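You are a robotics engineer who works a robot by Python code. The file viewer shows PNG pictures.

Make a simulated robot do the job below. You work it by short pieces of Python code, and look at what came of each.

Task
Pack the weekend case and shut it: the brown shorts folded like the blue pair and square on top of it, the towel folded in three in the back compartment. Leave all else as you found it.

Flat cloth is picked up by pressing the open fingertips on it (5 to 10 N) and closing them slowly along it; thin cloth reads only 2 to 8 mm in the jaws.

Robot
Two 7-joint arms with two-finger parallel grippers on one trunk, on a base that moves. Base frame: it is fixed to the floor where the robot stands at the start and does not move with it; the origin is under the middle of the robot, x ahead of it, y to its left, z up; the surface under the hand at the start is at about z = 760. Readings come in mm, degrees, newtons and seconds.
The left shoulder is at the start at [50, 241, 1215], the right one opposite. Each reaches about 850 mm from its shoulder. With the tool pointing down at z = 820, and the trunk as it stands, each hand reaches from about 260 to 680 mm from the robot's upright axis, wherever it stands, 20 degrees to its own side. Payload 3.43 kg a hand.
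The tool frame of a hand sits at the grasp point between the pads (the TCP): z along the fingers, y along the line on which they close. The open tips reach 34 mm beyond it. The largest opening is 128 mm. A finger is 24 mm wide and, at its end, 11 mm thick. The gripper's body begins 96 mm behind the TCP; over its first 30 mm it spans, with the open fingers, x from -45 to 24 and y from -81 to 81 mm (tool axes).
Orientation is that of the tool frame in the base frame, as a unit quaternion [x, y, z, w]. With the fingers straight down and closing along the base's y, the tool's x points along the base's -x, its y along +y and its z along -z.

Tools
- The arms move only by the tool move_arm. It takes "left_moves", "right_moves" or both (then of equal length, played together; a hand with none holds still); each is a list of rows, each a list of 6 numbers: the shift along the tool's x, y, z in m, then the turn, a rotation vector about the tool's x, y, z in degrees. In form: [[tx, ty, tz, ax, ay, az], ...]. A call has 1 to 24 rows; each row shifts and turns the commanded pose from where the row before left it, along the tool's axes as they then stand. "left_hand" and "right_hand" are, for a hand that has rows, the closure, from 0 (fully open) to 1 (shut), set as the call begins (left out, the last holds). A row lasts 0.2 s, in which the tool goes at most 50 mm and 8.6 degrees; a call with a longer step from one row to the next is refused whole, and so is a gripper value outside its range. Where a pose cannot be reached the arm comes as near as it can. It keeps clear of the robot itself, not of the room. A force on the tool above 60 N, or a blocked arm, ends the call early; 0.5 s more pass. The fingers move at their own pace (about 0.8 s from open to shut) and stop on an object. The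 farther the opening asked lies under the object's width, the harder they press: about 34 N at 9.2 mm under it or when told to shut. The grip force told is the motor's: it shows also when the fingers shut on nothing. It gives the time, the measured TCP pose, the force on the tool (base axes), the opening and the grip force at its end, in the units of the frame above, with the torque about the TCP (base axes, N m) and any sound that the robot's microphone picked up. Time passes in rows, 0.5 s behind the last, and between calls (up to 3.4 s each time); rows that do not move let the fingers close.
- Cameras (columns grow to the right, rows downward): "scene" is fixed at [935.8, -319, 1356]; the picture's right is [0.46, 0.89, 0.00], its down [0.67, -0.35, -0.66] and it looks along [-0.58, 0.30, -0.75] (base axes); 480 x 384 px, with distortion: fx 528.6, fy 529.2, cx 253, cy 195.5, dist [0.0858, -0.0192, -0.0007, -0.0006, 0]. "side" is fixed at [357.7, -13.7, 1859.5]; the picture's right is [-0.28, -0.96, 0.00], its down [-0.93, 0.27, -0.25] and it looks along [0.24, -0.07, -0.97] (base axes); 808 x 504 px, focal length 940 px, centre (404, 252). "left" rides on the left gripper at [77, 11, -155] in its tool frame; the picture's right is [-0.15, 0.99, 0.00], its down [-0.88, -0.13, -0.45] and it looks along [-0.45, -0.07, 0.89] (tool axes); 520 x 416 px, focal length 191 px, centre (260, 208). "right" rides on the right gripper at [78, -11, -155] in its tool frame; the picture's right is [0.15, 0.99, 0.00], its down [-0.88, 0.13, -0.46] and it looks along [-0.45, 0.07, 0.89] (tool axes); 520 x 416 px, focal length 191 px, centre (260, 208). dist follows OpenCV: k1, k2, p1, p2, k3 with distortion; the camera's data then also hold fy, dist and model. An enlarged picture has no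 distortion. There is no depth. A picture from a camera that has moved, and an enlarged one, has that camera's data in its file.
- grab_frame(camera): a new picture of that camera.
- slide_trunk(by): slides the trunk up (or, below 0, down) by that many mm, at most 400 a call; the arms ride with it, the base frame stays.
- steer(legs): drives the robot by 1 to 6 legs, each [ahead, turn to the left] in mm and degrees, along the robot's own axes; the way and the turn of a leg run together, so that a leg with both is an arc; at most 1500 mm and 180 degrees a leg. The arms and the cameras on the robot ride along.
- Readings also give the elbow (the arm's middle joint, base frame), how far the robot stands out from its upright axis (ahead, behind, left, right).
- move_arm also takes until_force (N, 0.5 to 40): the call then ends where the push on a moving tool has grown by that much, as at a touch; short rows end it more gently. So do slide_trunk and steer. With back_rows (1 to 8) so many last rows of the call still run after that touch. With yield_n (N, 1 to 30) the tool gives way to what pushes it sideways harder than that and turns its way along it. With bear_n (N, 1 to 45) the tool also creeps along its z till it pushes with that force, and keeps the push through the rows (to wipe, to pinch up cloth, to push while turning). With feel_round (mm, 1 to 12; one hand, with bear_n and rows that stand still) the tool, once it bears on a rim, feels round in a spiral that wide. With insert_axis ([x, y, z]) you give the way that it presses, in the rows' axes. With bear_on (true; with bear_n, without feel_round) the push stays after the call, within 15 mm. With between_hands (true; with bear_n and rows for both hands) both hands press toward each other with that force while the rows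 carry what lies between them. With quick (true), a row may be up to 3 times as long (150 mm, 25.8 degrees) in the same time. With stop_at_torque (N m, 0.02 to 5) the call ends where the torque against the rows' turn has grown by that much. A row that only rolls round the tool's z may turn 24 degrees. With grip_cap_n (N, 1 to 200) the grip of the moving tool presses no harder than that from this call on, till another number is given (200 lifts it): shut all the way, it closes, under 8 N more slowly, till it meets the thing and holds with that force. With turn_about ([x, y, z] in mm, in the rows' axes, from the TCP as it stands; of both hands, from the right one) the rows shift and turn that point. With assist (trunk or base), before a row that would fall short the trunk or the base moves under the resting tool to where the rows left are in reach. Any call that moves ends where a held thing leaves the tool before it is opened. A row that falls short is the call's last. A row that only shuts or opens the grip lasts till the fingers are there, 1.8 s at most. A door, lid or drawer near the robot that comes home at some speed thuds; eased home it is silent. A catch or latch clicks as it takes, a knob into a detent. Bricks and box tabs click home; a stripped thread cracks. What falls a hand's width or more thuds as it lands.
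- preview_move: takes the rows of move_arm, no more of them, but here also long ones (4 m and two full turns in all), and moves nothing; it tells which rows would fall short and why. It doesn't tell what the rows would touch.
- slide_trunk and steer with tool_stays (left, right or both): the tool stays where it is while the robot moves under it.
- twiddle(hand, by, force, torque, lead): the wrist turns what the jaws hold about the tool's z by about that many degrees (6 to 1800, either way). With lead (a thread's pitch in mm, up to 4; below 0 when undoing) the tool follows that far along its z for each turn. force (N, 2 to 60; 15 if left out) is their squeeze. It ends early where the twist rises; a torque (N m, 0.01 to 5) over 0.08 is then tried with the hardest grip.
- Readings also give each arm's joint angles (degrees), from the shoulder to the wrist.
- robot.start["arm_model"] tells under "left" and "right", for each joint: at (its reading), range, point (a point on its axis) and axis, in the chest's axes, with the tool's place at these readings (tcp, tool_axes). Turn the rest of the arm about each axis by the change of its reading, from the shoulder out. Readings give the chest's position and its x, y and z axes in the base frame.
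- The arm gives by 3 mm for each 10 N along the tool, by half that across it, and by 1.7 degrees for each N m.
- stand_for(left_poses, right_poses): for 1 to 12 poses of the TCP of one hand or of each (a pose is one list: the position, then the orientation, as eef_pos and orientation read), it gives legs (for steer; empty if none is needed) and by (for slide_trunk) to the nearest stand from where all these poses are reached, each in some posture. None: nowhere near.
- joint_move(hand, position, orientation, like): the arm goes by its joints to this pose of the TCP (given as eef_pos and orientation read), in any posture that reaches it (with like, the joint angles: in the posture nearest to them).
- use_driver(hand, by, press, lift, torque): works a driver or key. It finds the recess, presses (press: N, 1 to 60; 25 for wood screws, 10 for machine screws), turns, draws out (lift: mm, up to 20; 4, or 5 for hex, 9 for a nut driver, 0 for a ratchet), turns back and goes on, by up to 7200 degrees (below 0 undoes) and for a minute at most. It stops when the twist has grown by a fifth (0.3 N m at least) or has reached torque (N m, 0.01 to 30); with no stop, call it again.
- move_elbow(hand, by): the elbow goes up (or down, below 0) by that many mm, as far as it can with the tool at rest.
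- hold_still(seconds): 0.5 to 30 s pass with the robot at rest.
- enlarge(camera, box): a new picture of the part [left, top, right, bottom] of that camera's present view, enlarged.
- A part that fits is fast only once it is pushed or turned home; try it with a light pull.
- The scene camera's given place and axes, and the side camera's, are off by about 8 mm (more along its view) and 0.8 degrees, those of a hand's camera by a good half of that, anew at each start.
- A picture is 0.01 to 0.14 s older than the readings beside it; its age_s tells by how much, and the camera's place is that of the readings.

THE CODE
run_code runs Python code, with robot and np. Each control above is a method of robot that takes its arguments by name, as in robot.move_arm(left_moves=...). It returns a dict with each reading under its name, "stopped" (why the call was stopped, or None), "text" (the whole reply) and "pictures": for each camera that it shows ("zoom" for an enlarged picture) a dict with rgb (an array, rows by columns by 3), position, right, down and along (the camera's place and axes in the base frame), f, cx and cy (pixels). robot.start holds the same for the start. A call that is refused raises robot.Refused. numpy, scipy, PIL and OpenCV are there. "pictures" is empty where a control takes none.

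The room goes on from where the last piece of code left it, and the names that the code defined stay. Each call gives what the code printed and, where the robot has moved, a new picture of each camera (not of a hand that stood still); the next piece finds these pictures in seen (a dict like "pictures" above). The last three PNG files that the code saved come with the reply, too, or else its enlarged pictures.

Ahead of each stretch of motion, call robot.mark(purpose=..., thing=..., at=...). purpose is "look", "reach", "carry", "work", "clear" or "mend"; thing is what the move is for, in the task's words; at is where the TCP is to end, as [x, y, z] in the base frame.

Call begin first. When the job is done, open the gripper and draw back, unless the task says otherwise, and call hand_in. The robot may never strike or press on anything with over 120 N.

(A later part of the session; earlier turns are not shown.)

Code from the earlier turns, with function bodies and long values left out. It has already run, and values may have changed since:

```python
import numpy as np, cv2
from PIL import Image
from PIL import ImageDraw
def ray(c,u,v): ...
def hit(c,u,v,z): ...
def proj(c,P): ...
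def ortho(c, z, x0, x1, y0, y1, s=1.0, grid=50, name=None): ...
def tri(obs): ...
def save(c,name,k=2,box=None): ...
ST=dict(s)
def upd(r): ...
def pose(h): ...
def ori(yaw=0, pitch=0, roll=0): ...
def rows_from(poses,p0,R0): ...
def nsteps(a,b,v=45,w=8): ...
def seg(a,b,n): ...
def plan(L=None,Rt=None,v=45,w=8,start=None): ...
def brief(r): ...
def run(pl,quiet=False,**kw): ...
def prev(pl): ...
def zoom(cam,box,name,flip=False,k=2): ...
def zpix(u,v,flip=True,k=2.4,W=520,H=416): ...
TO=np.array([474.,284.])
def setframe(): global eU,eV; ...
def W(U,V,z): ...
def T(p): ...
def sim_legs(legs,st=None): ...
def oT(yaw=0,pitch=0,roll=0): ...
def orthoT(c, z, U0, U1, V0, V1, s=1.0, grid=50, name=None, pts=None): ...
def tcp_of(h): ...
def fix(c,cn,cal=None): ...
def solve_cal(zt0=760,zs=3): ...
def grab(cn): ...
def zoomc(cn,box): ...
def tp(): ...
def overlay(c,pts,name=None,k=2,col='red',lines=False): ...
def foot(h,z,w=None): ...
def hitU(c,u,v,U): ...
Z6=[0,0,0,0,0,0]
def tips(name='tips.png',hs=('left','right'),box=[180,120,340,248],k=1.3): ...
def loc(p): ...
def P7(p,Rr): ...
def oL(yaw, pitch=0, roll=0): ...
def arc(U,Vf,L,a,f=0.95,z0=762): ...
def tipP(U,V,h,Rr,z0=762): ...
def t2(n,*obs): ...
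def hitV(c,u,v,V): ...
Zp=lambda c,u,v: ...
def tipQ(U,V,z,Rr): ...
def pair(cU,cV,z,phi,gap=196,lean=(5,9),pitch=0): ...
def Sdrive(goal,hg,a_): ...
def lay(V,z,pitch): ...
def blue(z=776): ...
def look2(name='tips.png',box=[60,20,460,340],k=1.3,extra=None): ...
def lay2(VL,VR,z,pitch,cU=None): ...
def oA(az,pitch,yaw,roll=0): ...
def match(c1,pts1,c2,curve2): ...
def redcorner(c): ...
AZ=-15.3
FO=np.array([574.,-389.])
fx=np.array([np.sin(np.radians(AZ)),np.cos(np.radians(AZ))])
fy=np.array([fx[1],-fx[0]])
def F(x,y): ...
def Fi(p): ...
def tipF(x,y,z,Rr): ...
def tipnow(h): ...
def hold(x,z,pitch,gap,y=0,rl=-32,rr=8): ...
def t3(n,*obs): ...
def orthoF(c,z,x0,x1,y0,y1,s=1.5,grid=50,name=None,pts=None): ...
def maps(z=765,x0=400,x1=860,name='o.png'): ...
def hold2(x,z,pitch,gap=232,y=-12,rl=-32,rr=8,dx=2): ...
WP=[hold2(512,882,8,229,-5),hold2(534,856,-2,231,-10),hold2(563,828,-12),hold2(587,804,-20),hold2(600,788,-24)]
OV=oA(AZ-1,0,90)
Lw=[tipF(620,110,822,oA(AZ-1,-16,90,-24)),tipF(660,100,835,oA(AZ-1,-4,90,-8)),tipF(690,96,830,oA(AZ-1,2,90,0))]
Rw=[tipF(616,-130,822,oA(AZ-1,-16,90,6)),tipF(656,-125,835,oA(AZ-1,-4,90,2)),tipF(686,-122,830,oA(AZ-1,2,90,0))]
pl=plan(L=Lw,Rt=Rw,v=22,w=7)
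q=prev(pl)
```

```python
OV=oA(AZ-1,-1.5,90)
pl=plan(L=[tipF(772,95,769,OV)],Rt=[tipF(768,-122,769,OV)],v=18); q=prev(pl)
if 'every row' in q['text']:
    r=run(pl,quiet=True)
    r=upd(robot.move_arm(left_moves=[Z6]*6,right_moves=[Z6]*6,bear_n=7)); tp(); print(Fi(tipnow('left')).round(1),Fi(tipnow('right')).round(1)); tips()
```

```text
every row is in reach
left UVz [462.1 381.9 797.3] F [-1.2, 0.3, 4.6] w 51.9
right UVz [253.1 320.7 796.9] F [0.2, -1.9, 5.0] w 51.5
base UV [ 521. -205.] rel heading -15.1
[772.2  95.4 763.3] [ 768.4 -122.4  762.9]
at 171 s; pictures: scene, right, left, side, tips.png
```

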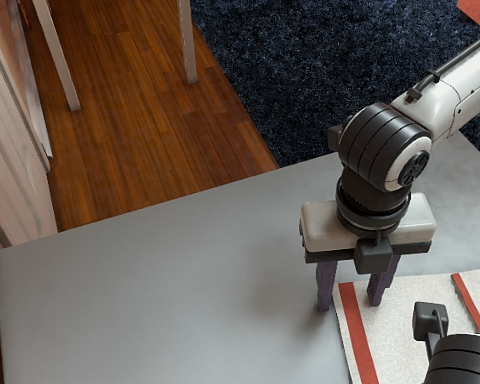

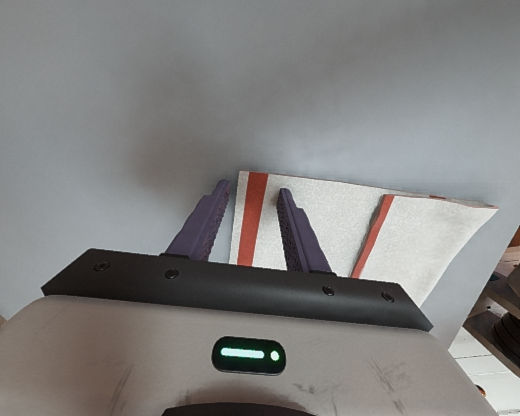

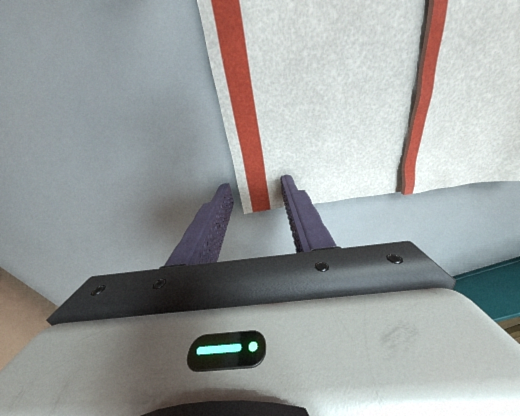

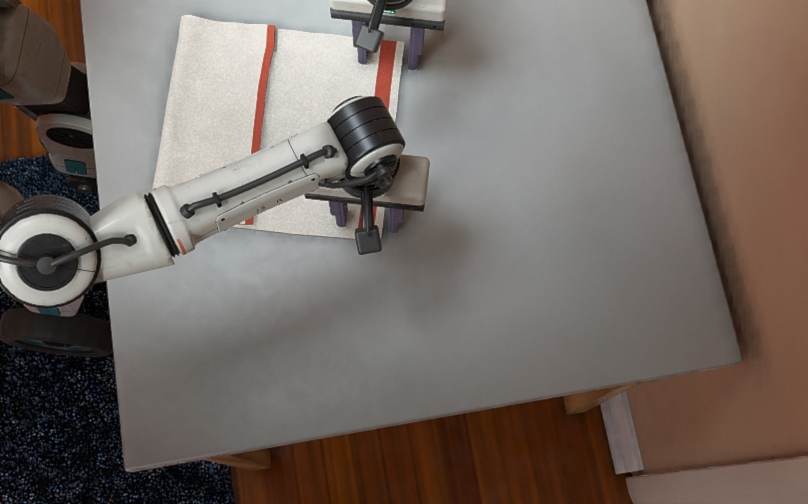

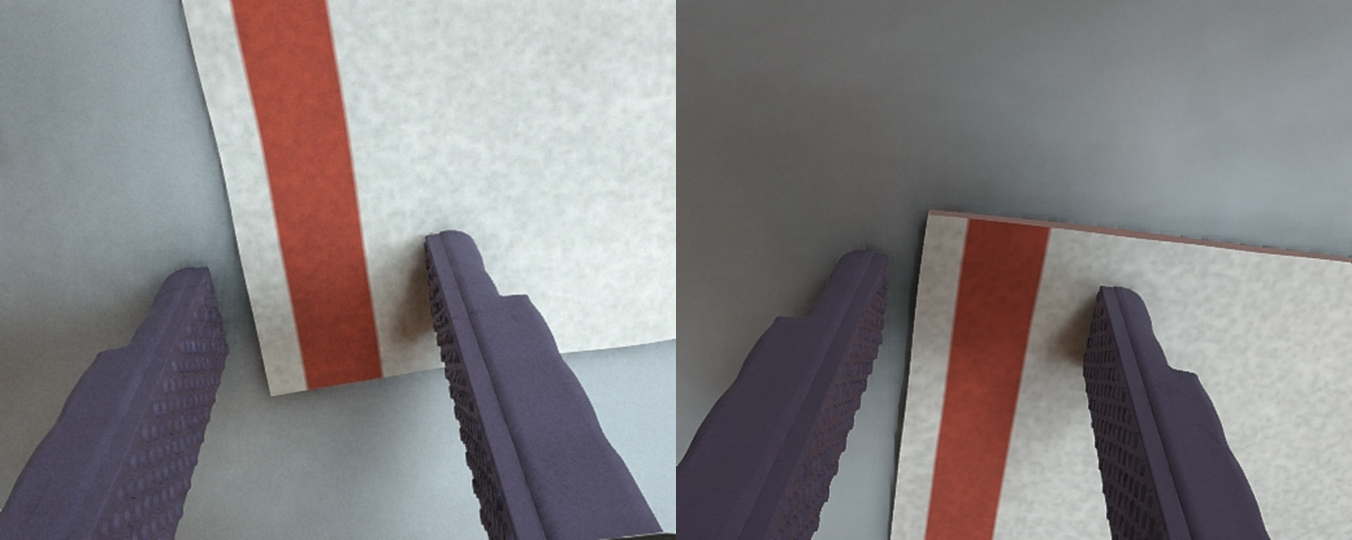

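```python
robot.mark(purpose='work',thing='towel (pinch up the far edge and fold it over)',at=tipF(545,-120,790,OV)[0].round().tolist())
r=upd(robot.move_arm(left_moves=[Z6]*7,right_moves=[Z6]*7,left_hand=1,right_hand=1,bear_n=7,grip_cap_n=25)); tp(); tips(); maps(768)
```

```text
left UVz [461.7 380.5 797.5] F [0.1, 3.3, 6.7] w 6.2
right UVz [253.7 320.4 797.2] F [0.7, -1.6, 5.9] w 10.5
base UV [ 521. -205.] rel heading -15.1
at 175 s; pictures: scene, right, left, side, tips.png, o.png
```

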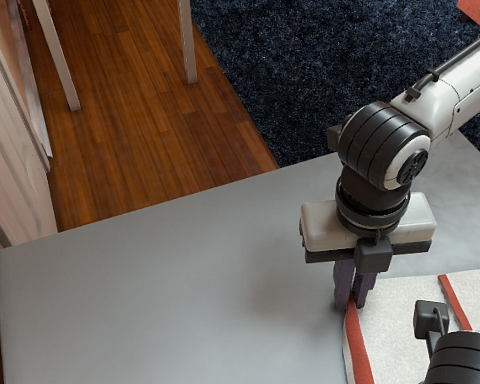

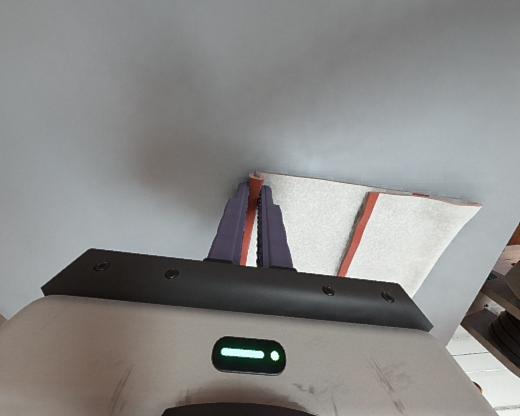

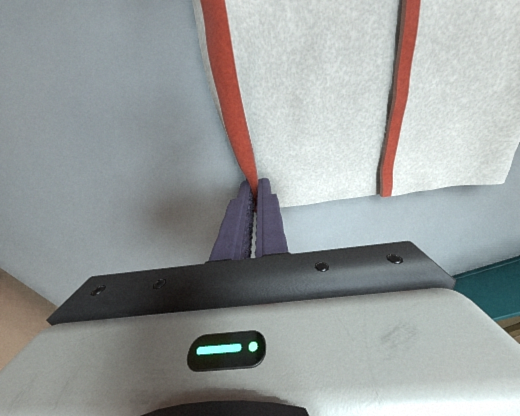

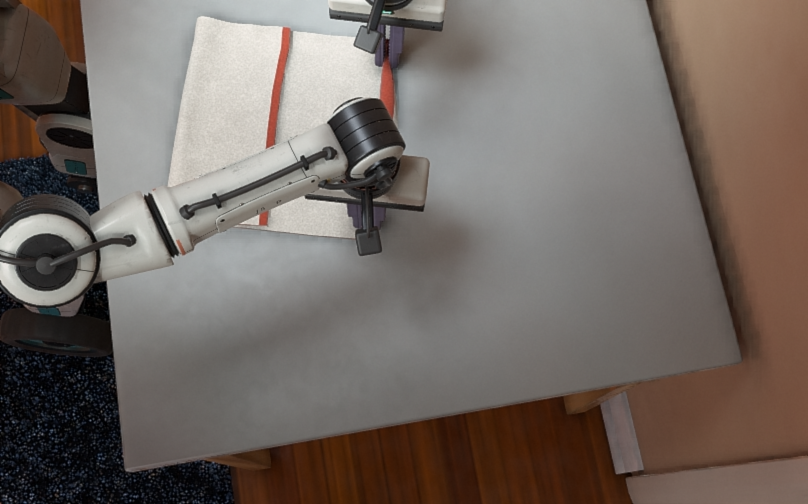

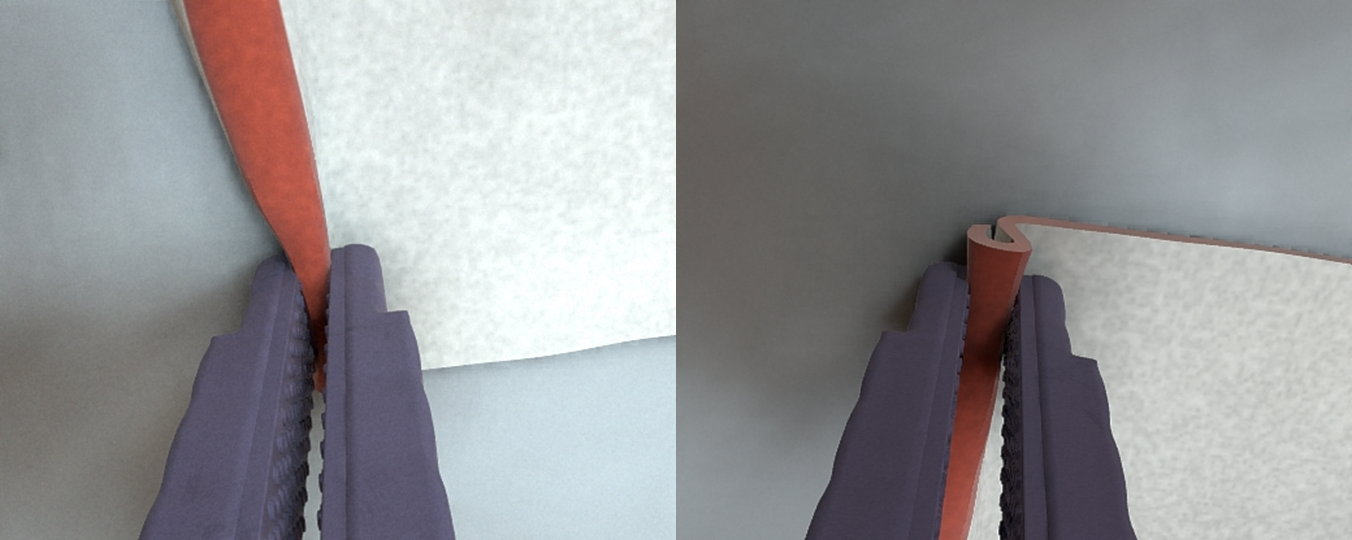

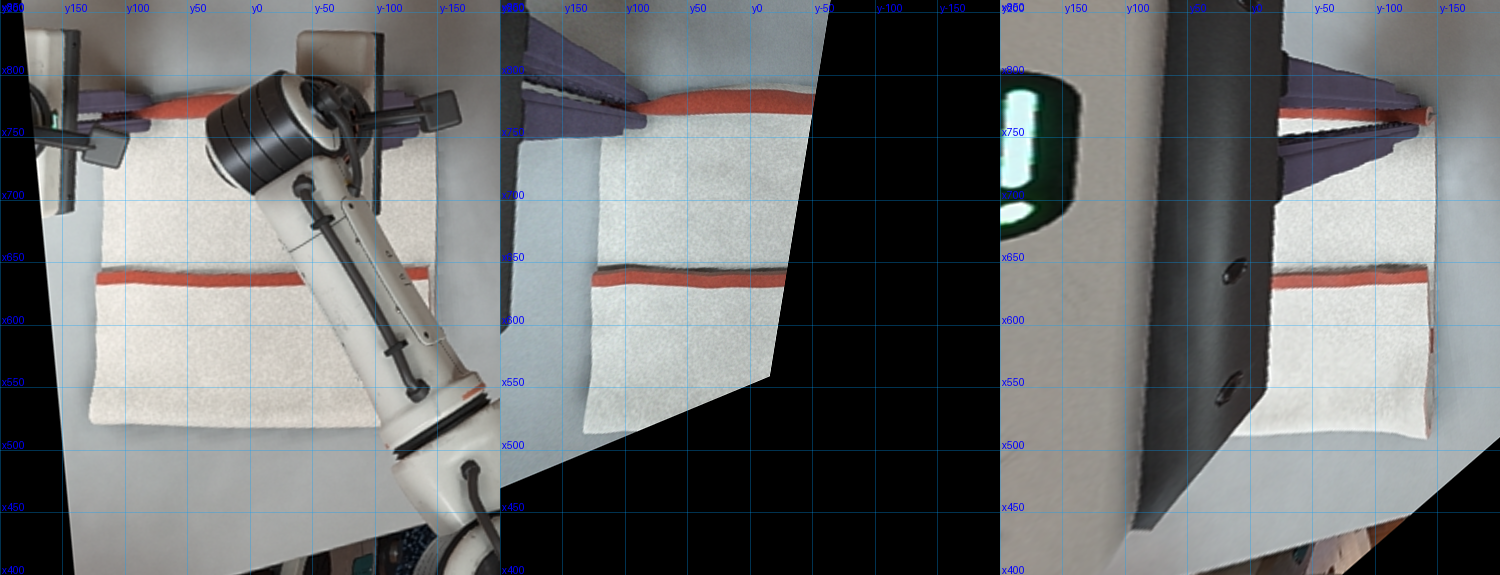

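```python
def h3(x,z,pitch,t): return tipF(x+1,95+5*t,z,oA(AZ-1,pitch,90)),tipF(x-1,-122+4*t,z,oA(AZ-1,pitch,90))
WP=[h3(760,790,-4,0),h3(738,822,-6,.1),h3(700,852,-2,.3),h3(655,862,8,.5),h3(618,846,18,.7),h3(588,820,26,.9),h3(565,797,30,1)]
pl=plan(L=[w[0] for w in WP],Rt=[w[1] for w in WP],v=18,w=5); q=prev(pl)
if 'every row' in q['text']:
    r=run(pl,left_hand=1,right_hand=1,grip_cap_n=200); tp(); maps(775); tips(box=[100,60,420,316])
```

```text
every row is in reach
t=179.0 stopped=None
left: p=[979.6, 65.1, 823.4] q=[0.184, 0.948, -0.255, -0.051] F=[-2.0, 1.7, 1.2] w=4.7 g=33.8 el=[1198.0, -4.0, 1195.0] j=[88.9, 19.4, -133.4, 128.6, -149.2, 74.9, 39.2]
right: p=[778.7, 144.9, 822.4] q=[0.188, 0.947, -0.254, -0.054] F=[0.7, -1.3, 1.3] w=4.7 g=34.0 el=[560.0, 394.0, 1002.0] j=[34.9, 36.1, -79.7, 129.4, 10.7, -95.5, -6.5]
base=[1013.3, 435.6, -110.9] chest=[1013.5, 437.5, 1214.9] out=[410.0, 280.0, 400.0, 470.0]
left joints allow a turn about the tool's z of: [230.0, -170.0]
right joints allow a turn about the tool's z of: [160.0, -230.0]
left UVz [525.1 166.7 823.4] F [-2.0, 1.7, 1.2] w 4.7
right UVz [317.2 107.6 822.4] F [0.7, -1.3, 1.3] w 4.7
base UV [ 521. -205.] rel heading -15.1
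at 179 s; pictures: scene, right, left, side, o.png, tips.png
```

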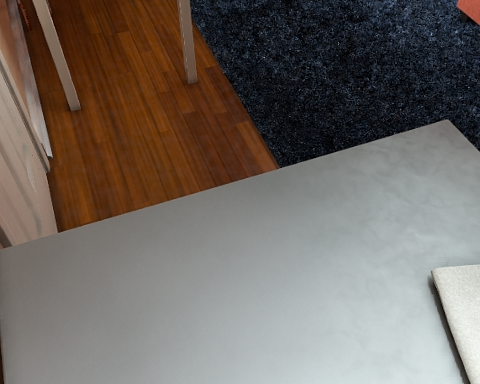

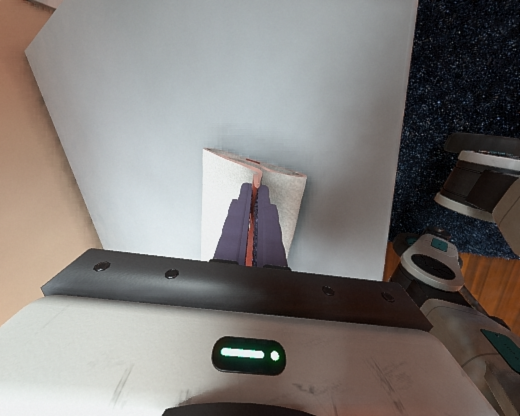

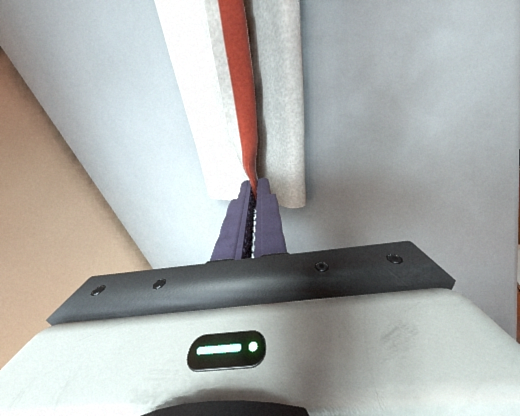

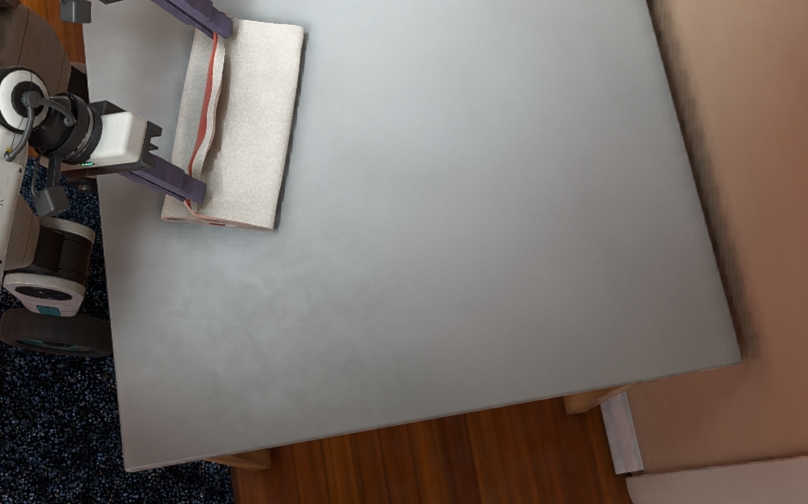

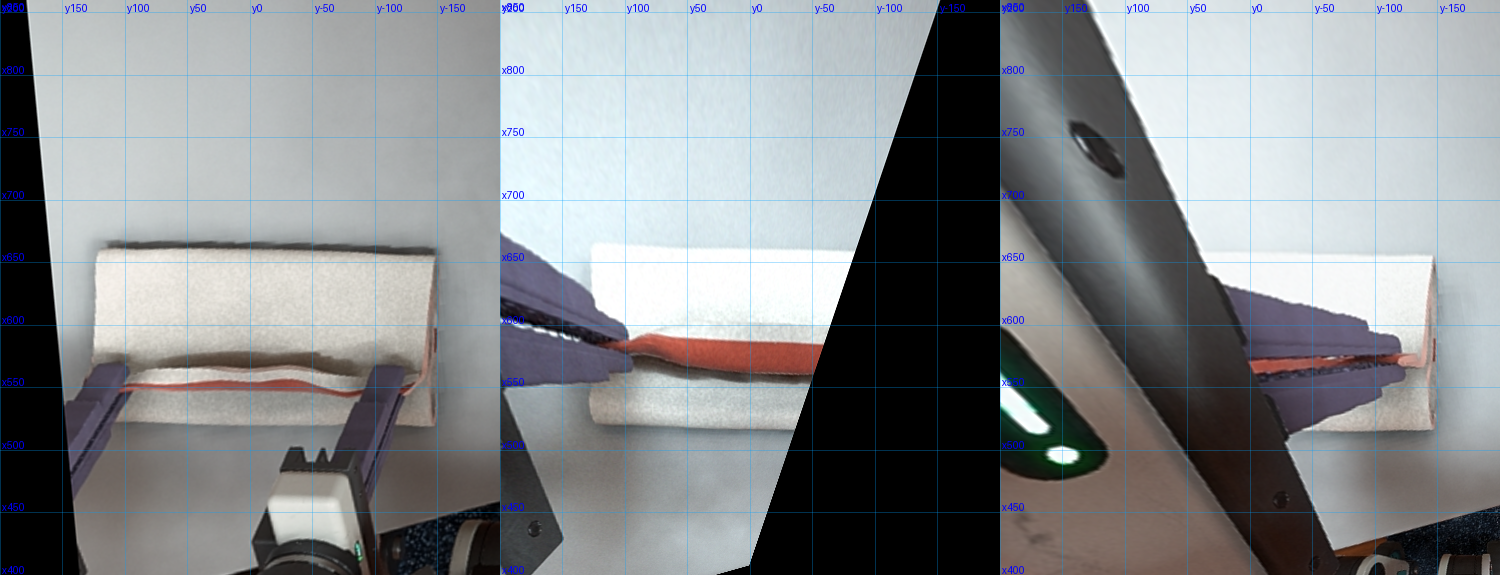

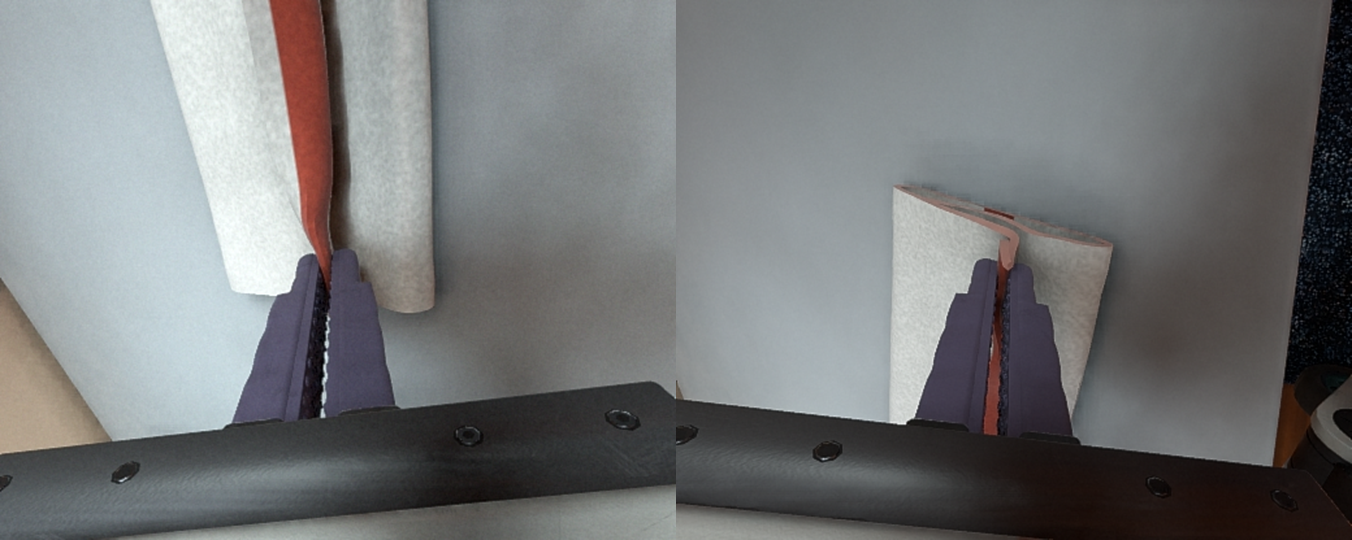

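```python
robot.mark(purpose='clear',thing='towel (let go of the last third)',at=tipF(588,-100,850,OV)[0].round().tolist())
r=upd(robot.move_arm(left_moves=[Z6]*2,right_moves=[Z6]*2,left_hand=1-50/128,right_hand=1-50/128))
OV=oA(AZ-1,0,90)
Lw=[tipF(550,100,835,oA(AZ-1,22,90)),tipF(585,85,850,OV)]
Rw=[tipF(548,-118,835,oA(AZ-1,22,90)),tipF(583,-105,850,OV)]
pl=plan(L=Lw,Rt=Rw,v=20,w=7); q=prev(pl)
if 'every row' in q['text']:
    r=run(pl,left_hand=1-90/128,right_hand=1-90/128); tp(); maps(775); tips(box=[100,60,420,316])
```

```text
every row is in reach
t=182.9 stopped=None
left: p=[953.5, 36.8, 883.4] q=[0.192, 0.981, 0.002, 0.001] F=[-0.6, 1.9, 1.5] w=90.1 g=0.0 el=[1216.0, -3.0, 1259.0] j=[100.8, 23.0, -120.5, 107.9, -87.8, 62.2, -9.6]
right: p=[776.2, 106.6, 883.4] q=[0.189, 0.982, 0.0, 0.003] F=[0.4, -1.9, 0.4] w=90.1 g=0.0 el=[560.0, 308.0, 1060.0] j=[54.9, 29.5, -67.0, 110.1, 62.7, -102.9, -17.8]
base=[1013.3, 435.6, -110.9] chest=[1013.6, 437.6, 1214.2] out=[460.0, 280.0, 410.0, 440.0]
left joints allow a turn about the tool's z of: [160.0, -180.0]
right joints allow a turn about the tool's z of: [190.0, -160.0]
left UVz [502.  197.5 883.4] F [-0.6, 1.9, 1.5] w 90.1
right UVz [318.6 146.  883.4] F [0.4, -1.9, 0.4] w 90.1
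base UV [ 521. -205.] rel heading -15.1
at 183 s; pictures: scene, right, left, side, o.png, tips.png
```

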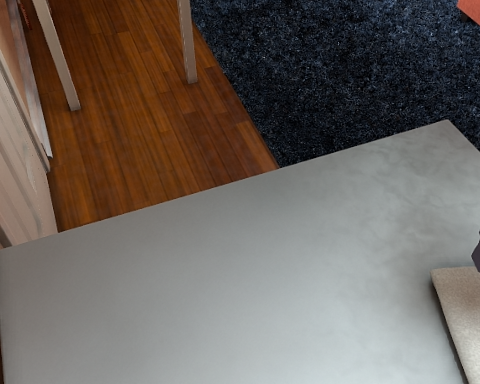

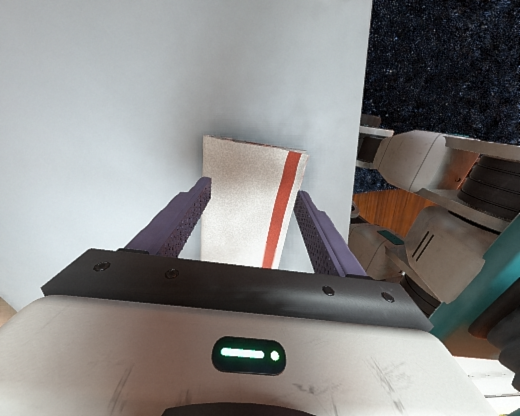

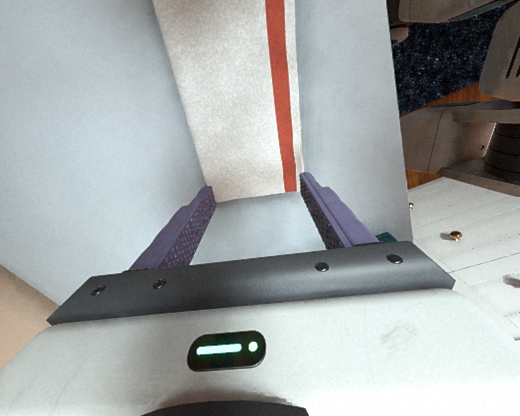

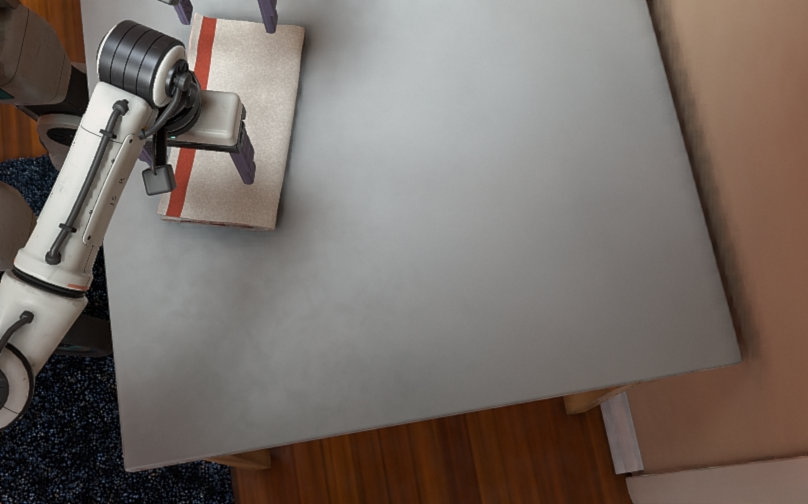

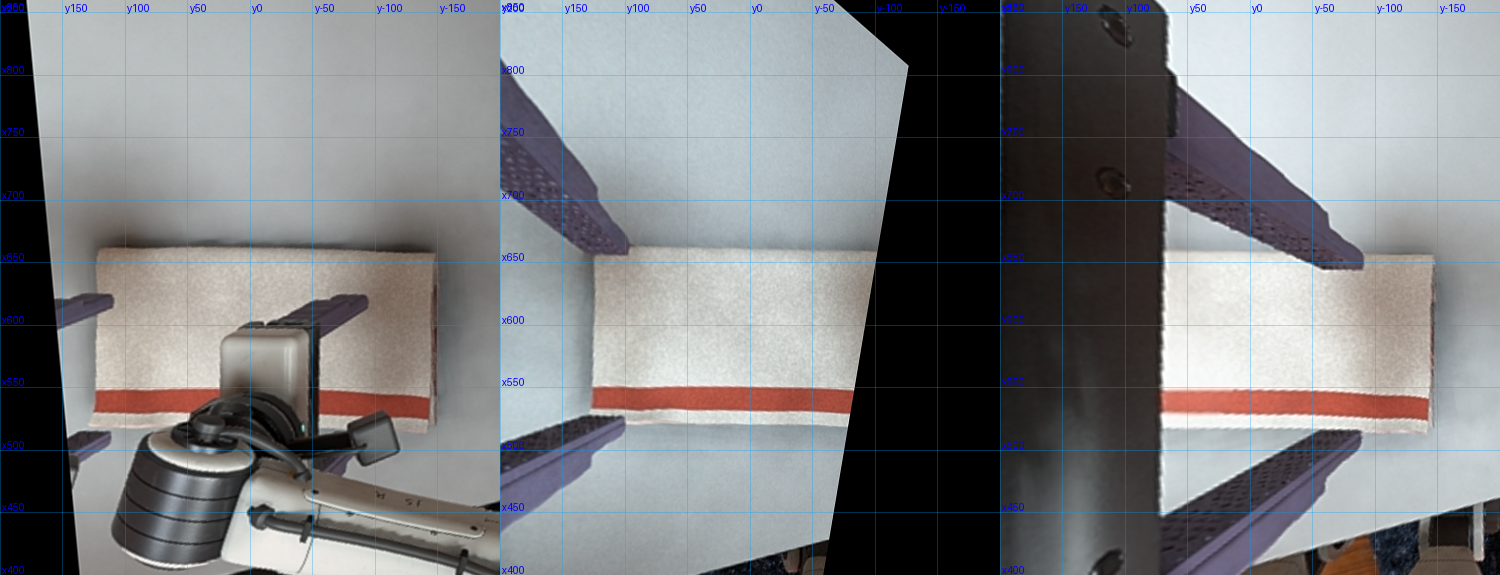

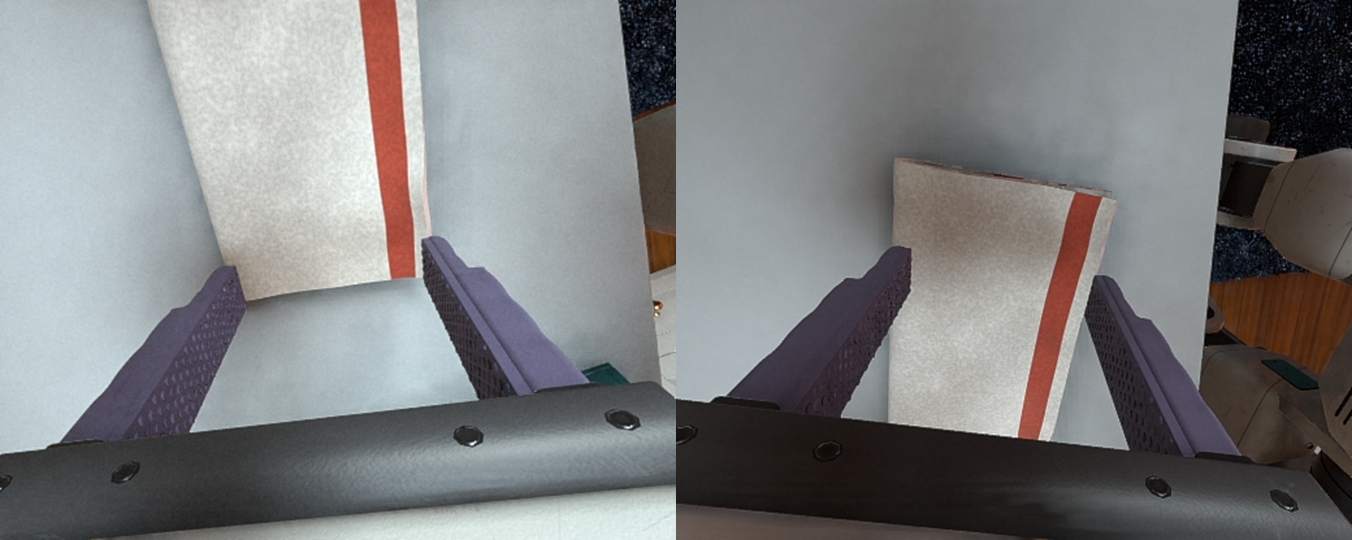

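```python
robot.mark(purpose='reach',thing='towel (folded packet)',at=tipF(586,-104,772,OV)[0].round().tolist())
pl=plan(L=[tipF(589,82,780,OV)],Rt=[tipF(586,-104,780,OV)],v=18); q=prev(pl)
if 'every row' in q['text']:
    r=run(pl,quiet=True,left_hand=1-80/128,right_hand=1-80/128)
    r=upd(robot.move_arm(left_moves=[Z6]*9,right_moves=[Z6]*9,bear_n=8.5)); tp(); print(Fi(tipnow('left')).round(1),Fi(tipnow('right')).round(1)); tips(box=[130,100,390,308])
```

```text
every row is in reach
left UVz [497.5 201.6 804.4] F [-0.4, 0.7, 7.8] w 80.0
right UVz [318.5 148.9 804.3] F [-0.8, -1.7, 8.5] w 80.0
base UV [ 521. -205.] rel heading -15.1
[590.   82.1 770.4] [ 586.5 -104.5  770.3]
at 186 s; pictures: scene, right, left, side, tips.png
```

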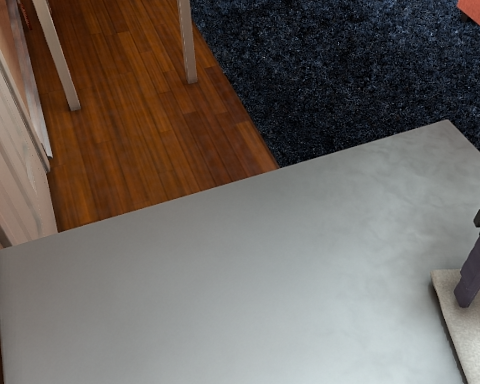

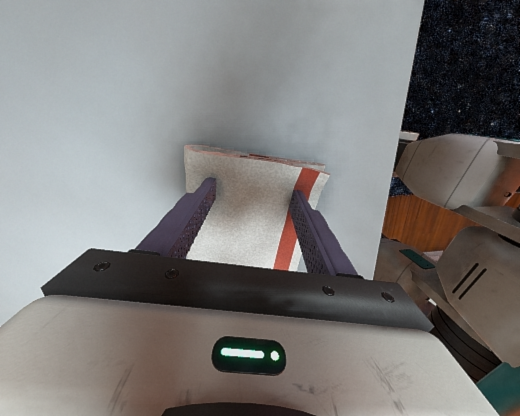

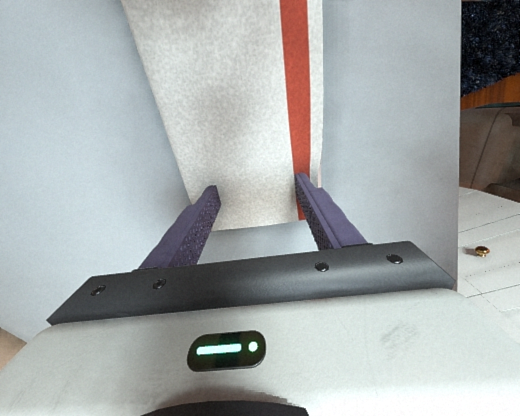

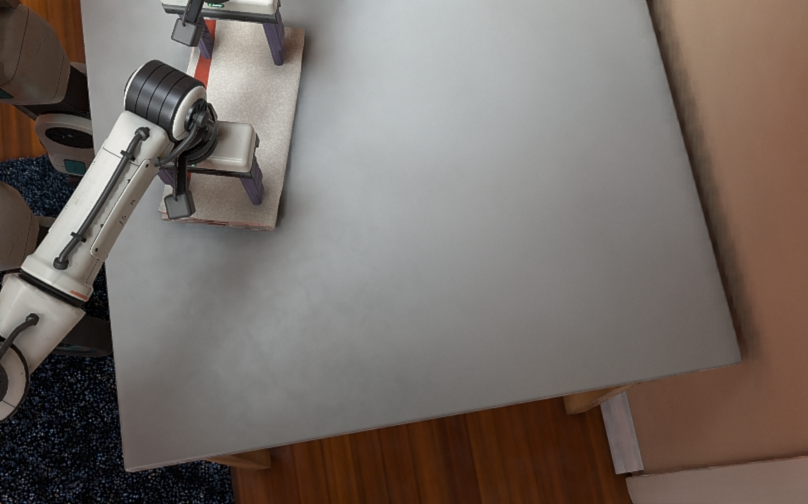

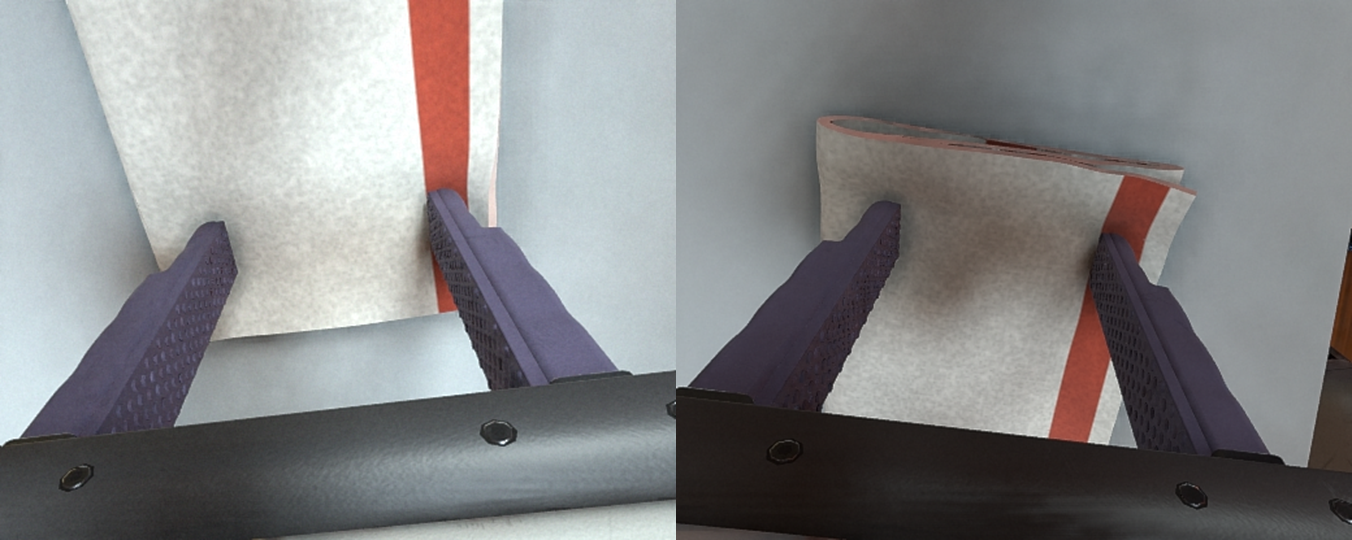

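```python
robot.mark(purpose='work',thing='towel (pinch up the folded packet)',at=tipF(586,-104,770,OV)[0].round().tolist())
r=upd(robot.move_arm(left_moves=[Z6]*8,right_moves=[Z6]*8,left_hand=1,right_hand=1,bear_n=8.5,grip_cap_n=26)); tp(); print(ST['left_gripper_force'],ST['right_gripper_force']); tips(box=[130,100,390,308])
save(zoomc('side',[140,150,320,260]),'za.png',1.3)
```

```text
left UVz [496.4 201.6 806.4] F [-2.5, 0.6, 7.8] w 13.7
right UVz [319.2 149.3 804. ] F [0.6, 0.2, 8.4] w 16.0
base UV [ 521. -205.] rel heading -15.1
22.8 21.9
at 191 s; pictures: scene, right, left, side, tips.png, za.png
```

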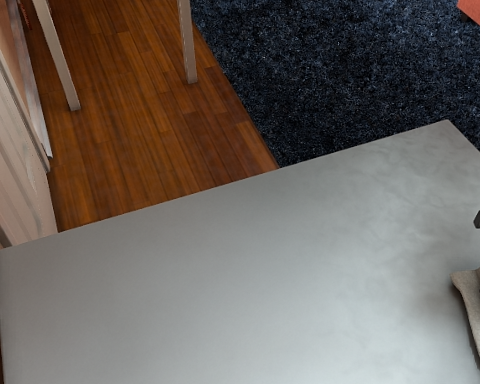

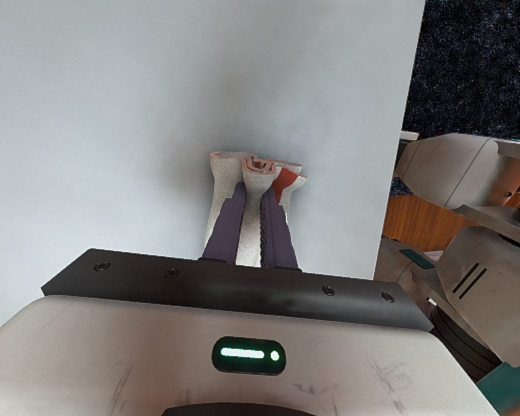

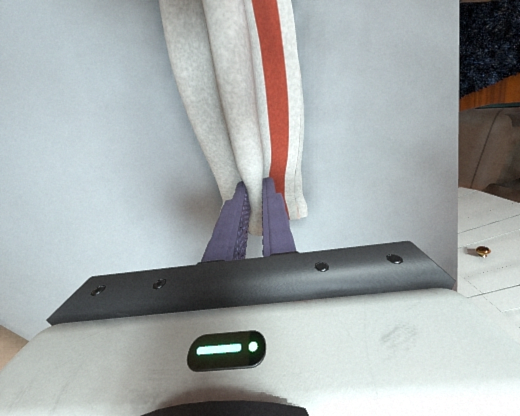

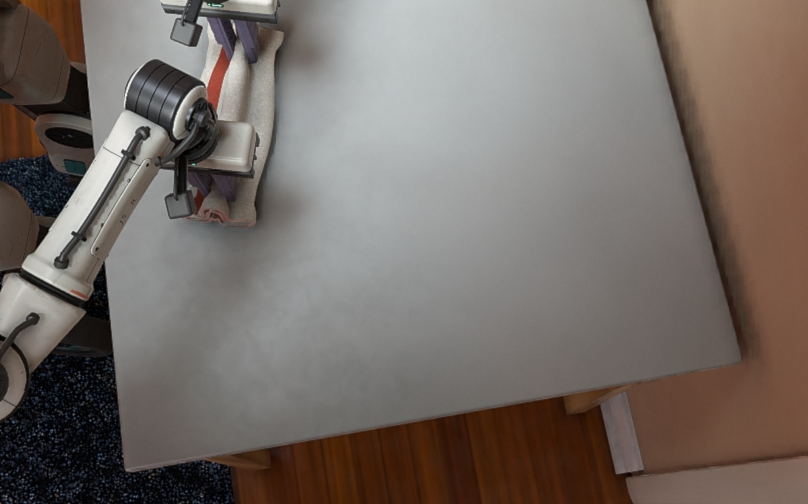

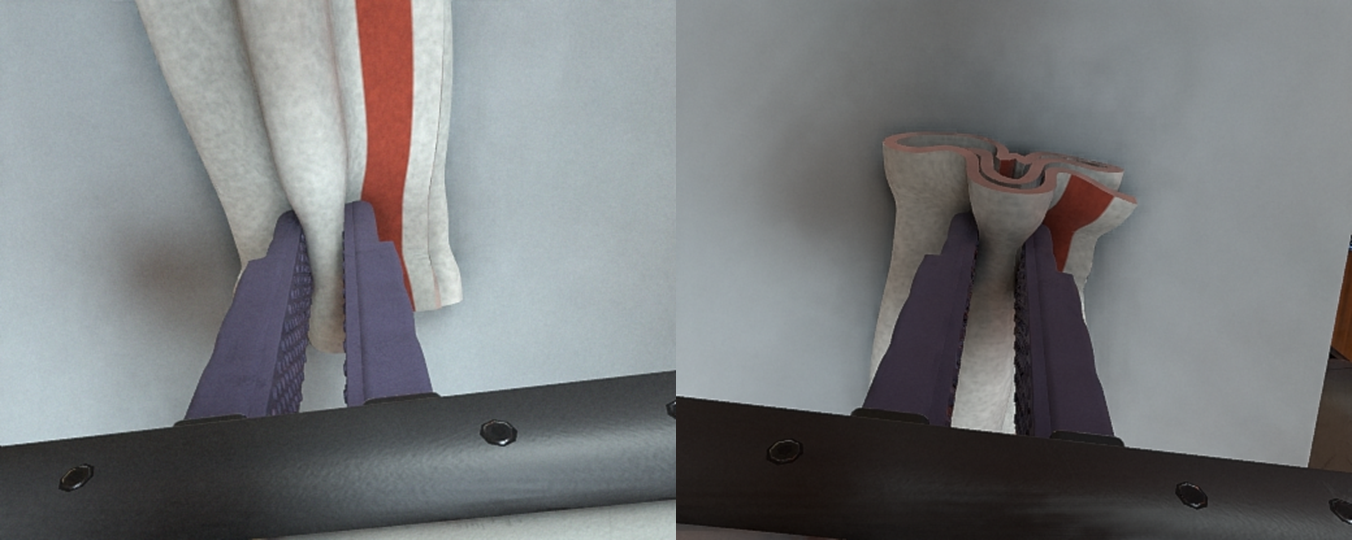

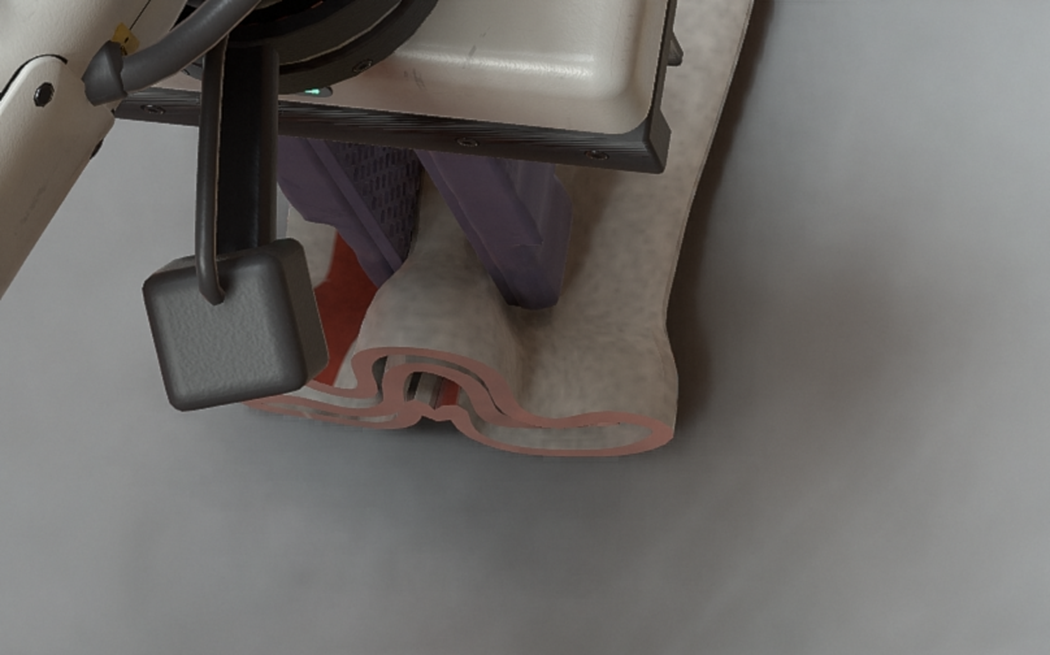

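```python
robot.mark(purpose='carry',thing='towel (to the back compartment)',at=W(862,455,812).round().tolist())
r=run(plan(L=[tipF(592,82,800,OV),tipF(615,82,880,OV)],Rt=[tipF(589,-104,800,OV),tipF(612,-104,880,OV)],v=[12,20]),left_hand=1,right_hand=1,grip_cap_n=200); tp(); tips(box=[130,80,390,288])
save(zoomc('side',[140,100,340,230]),'za.png',1.3)
```

```text
t=192.6 stopped=None
left: p=[940.7, 9.8, 910.7] q=[0.193, 0.981, 0.002, -0.001] F=[-3.2, 2.1, -0.5] w=13.3 g=21.6 el=[1216.0, -1.0, 1268.0] j=[102.2, 22.9, -117.5, 102.5, -83.0, 65.7, -16.0]
right: p=[767.2, 79.3, 910.6] q=[0.193, 0.981, 0.003, 0.0] F=[0.4, -2.2, -1.1] w=15.2 g=20.9 el=[557.0, 287.0, 1093.0] j=[63.0, 28.6, -69.8, 104.7, 68.7, -101.7, -18.9]
base=[1013.3, 435.6, -110.9] chest=[1013.6, 437.5, 1215.1] out=[490.0, 280.0, 410.0, 440.0]
left joints allow a turn about the tool's z of: [150.0, -200.0]
right joints allow a turn about the tool's z of: [190.0, -150.0]
left UVz [492.  225.6 910.7] F [-3.2, 2.1, -0.5] w 13.3
right UVz [312.4 174.  910.6] F [0.4, -2.2, -1.1] w 15.2
base UV [ 521. -205.] rel heading -15.1
at 193 s; pictures: scene, right, left, side, tips.png, za.png
```

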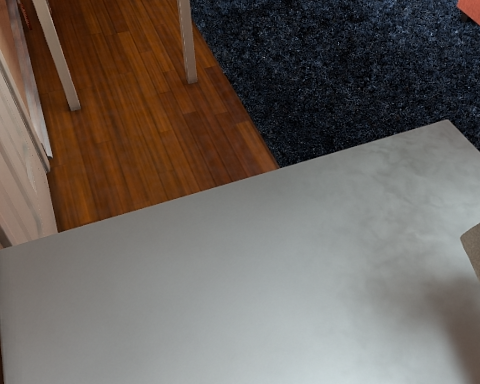

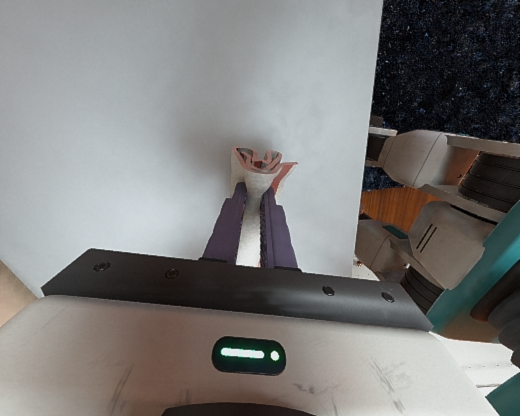

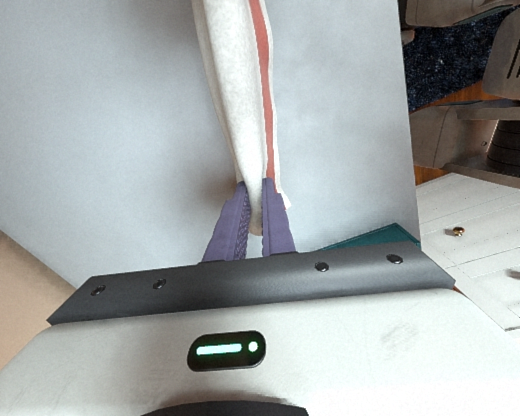

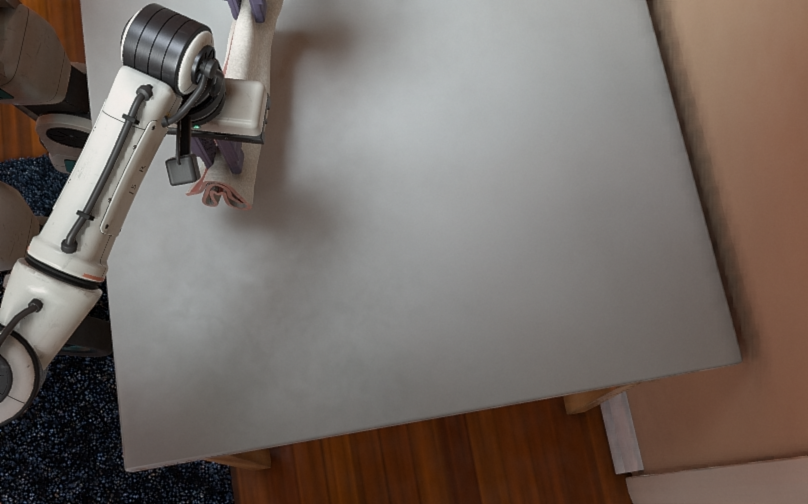

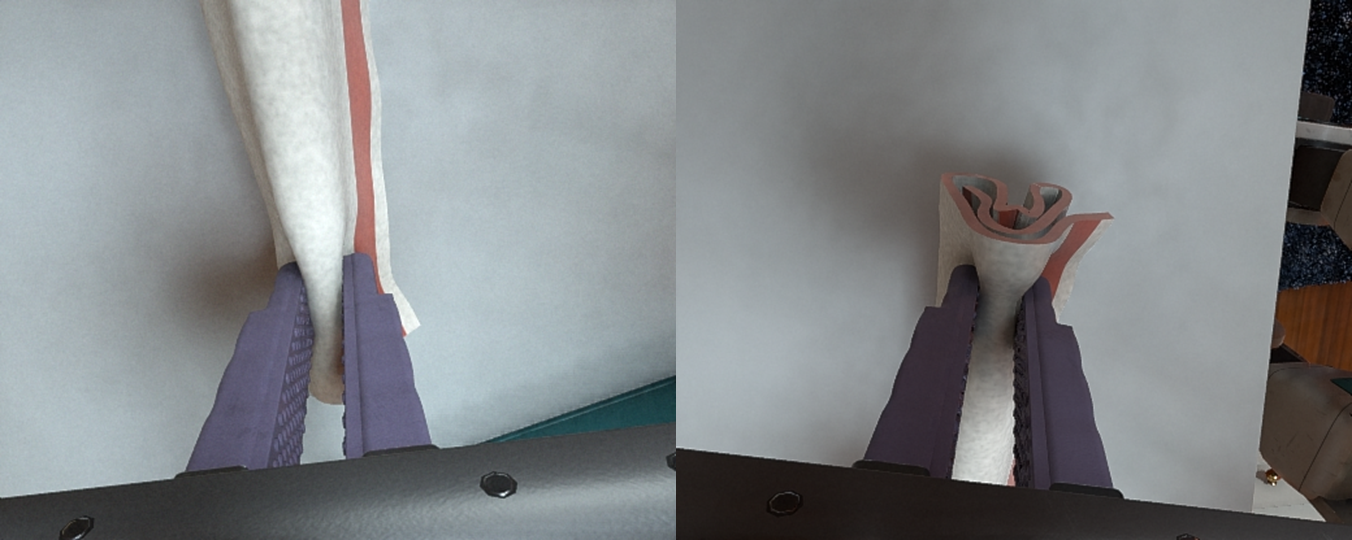

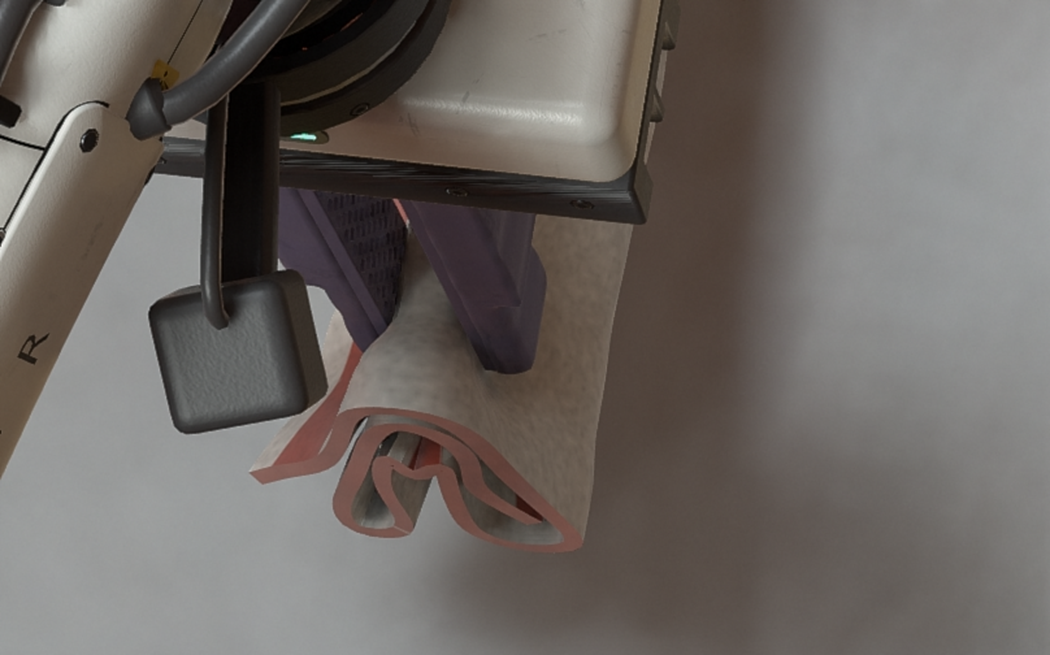

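```python
tp()
for cn in ['left','right','scene']:
    c=grab(cn); save(c,f'{cn}.png',2)
```

```text
left UVz [492.  225.6 910.7] F [-3.2, 2.1, -0.5] w 13.3
right UVz [312.4 174.  910.6] F [0.4, -2.2, -1.1] w 15.2
base UV [ 521. -205.] rel heading -15.1
at 193 s; pictures: left.png, right.png, scene.png
```

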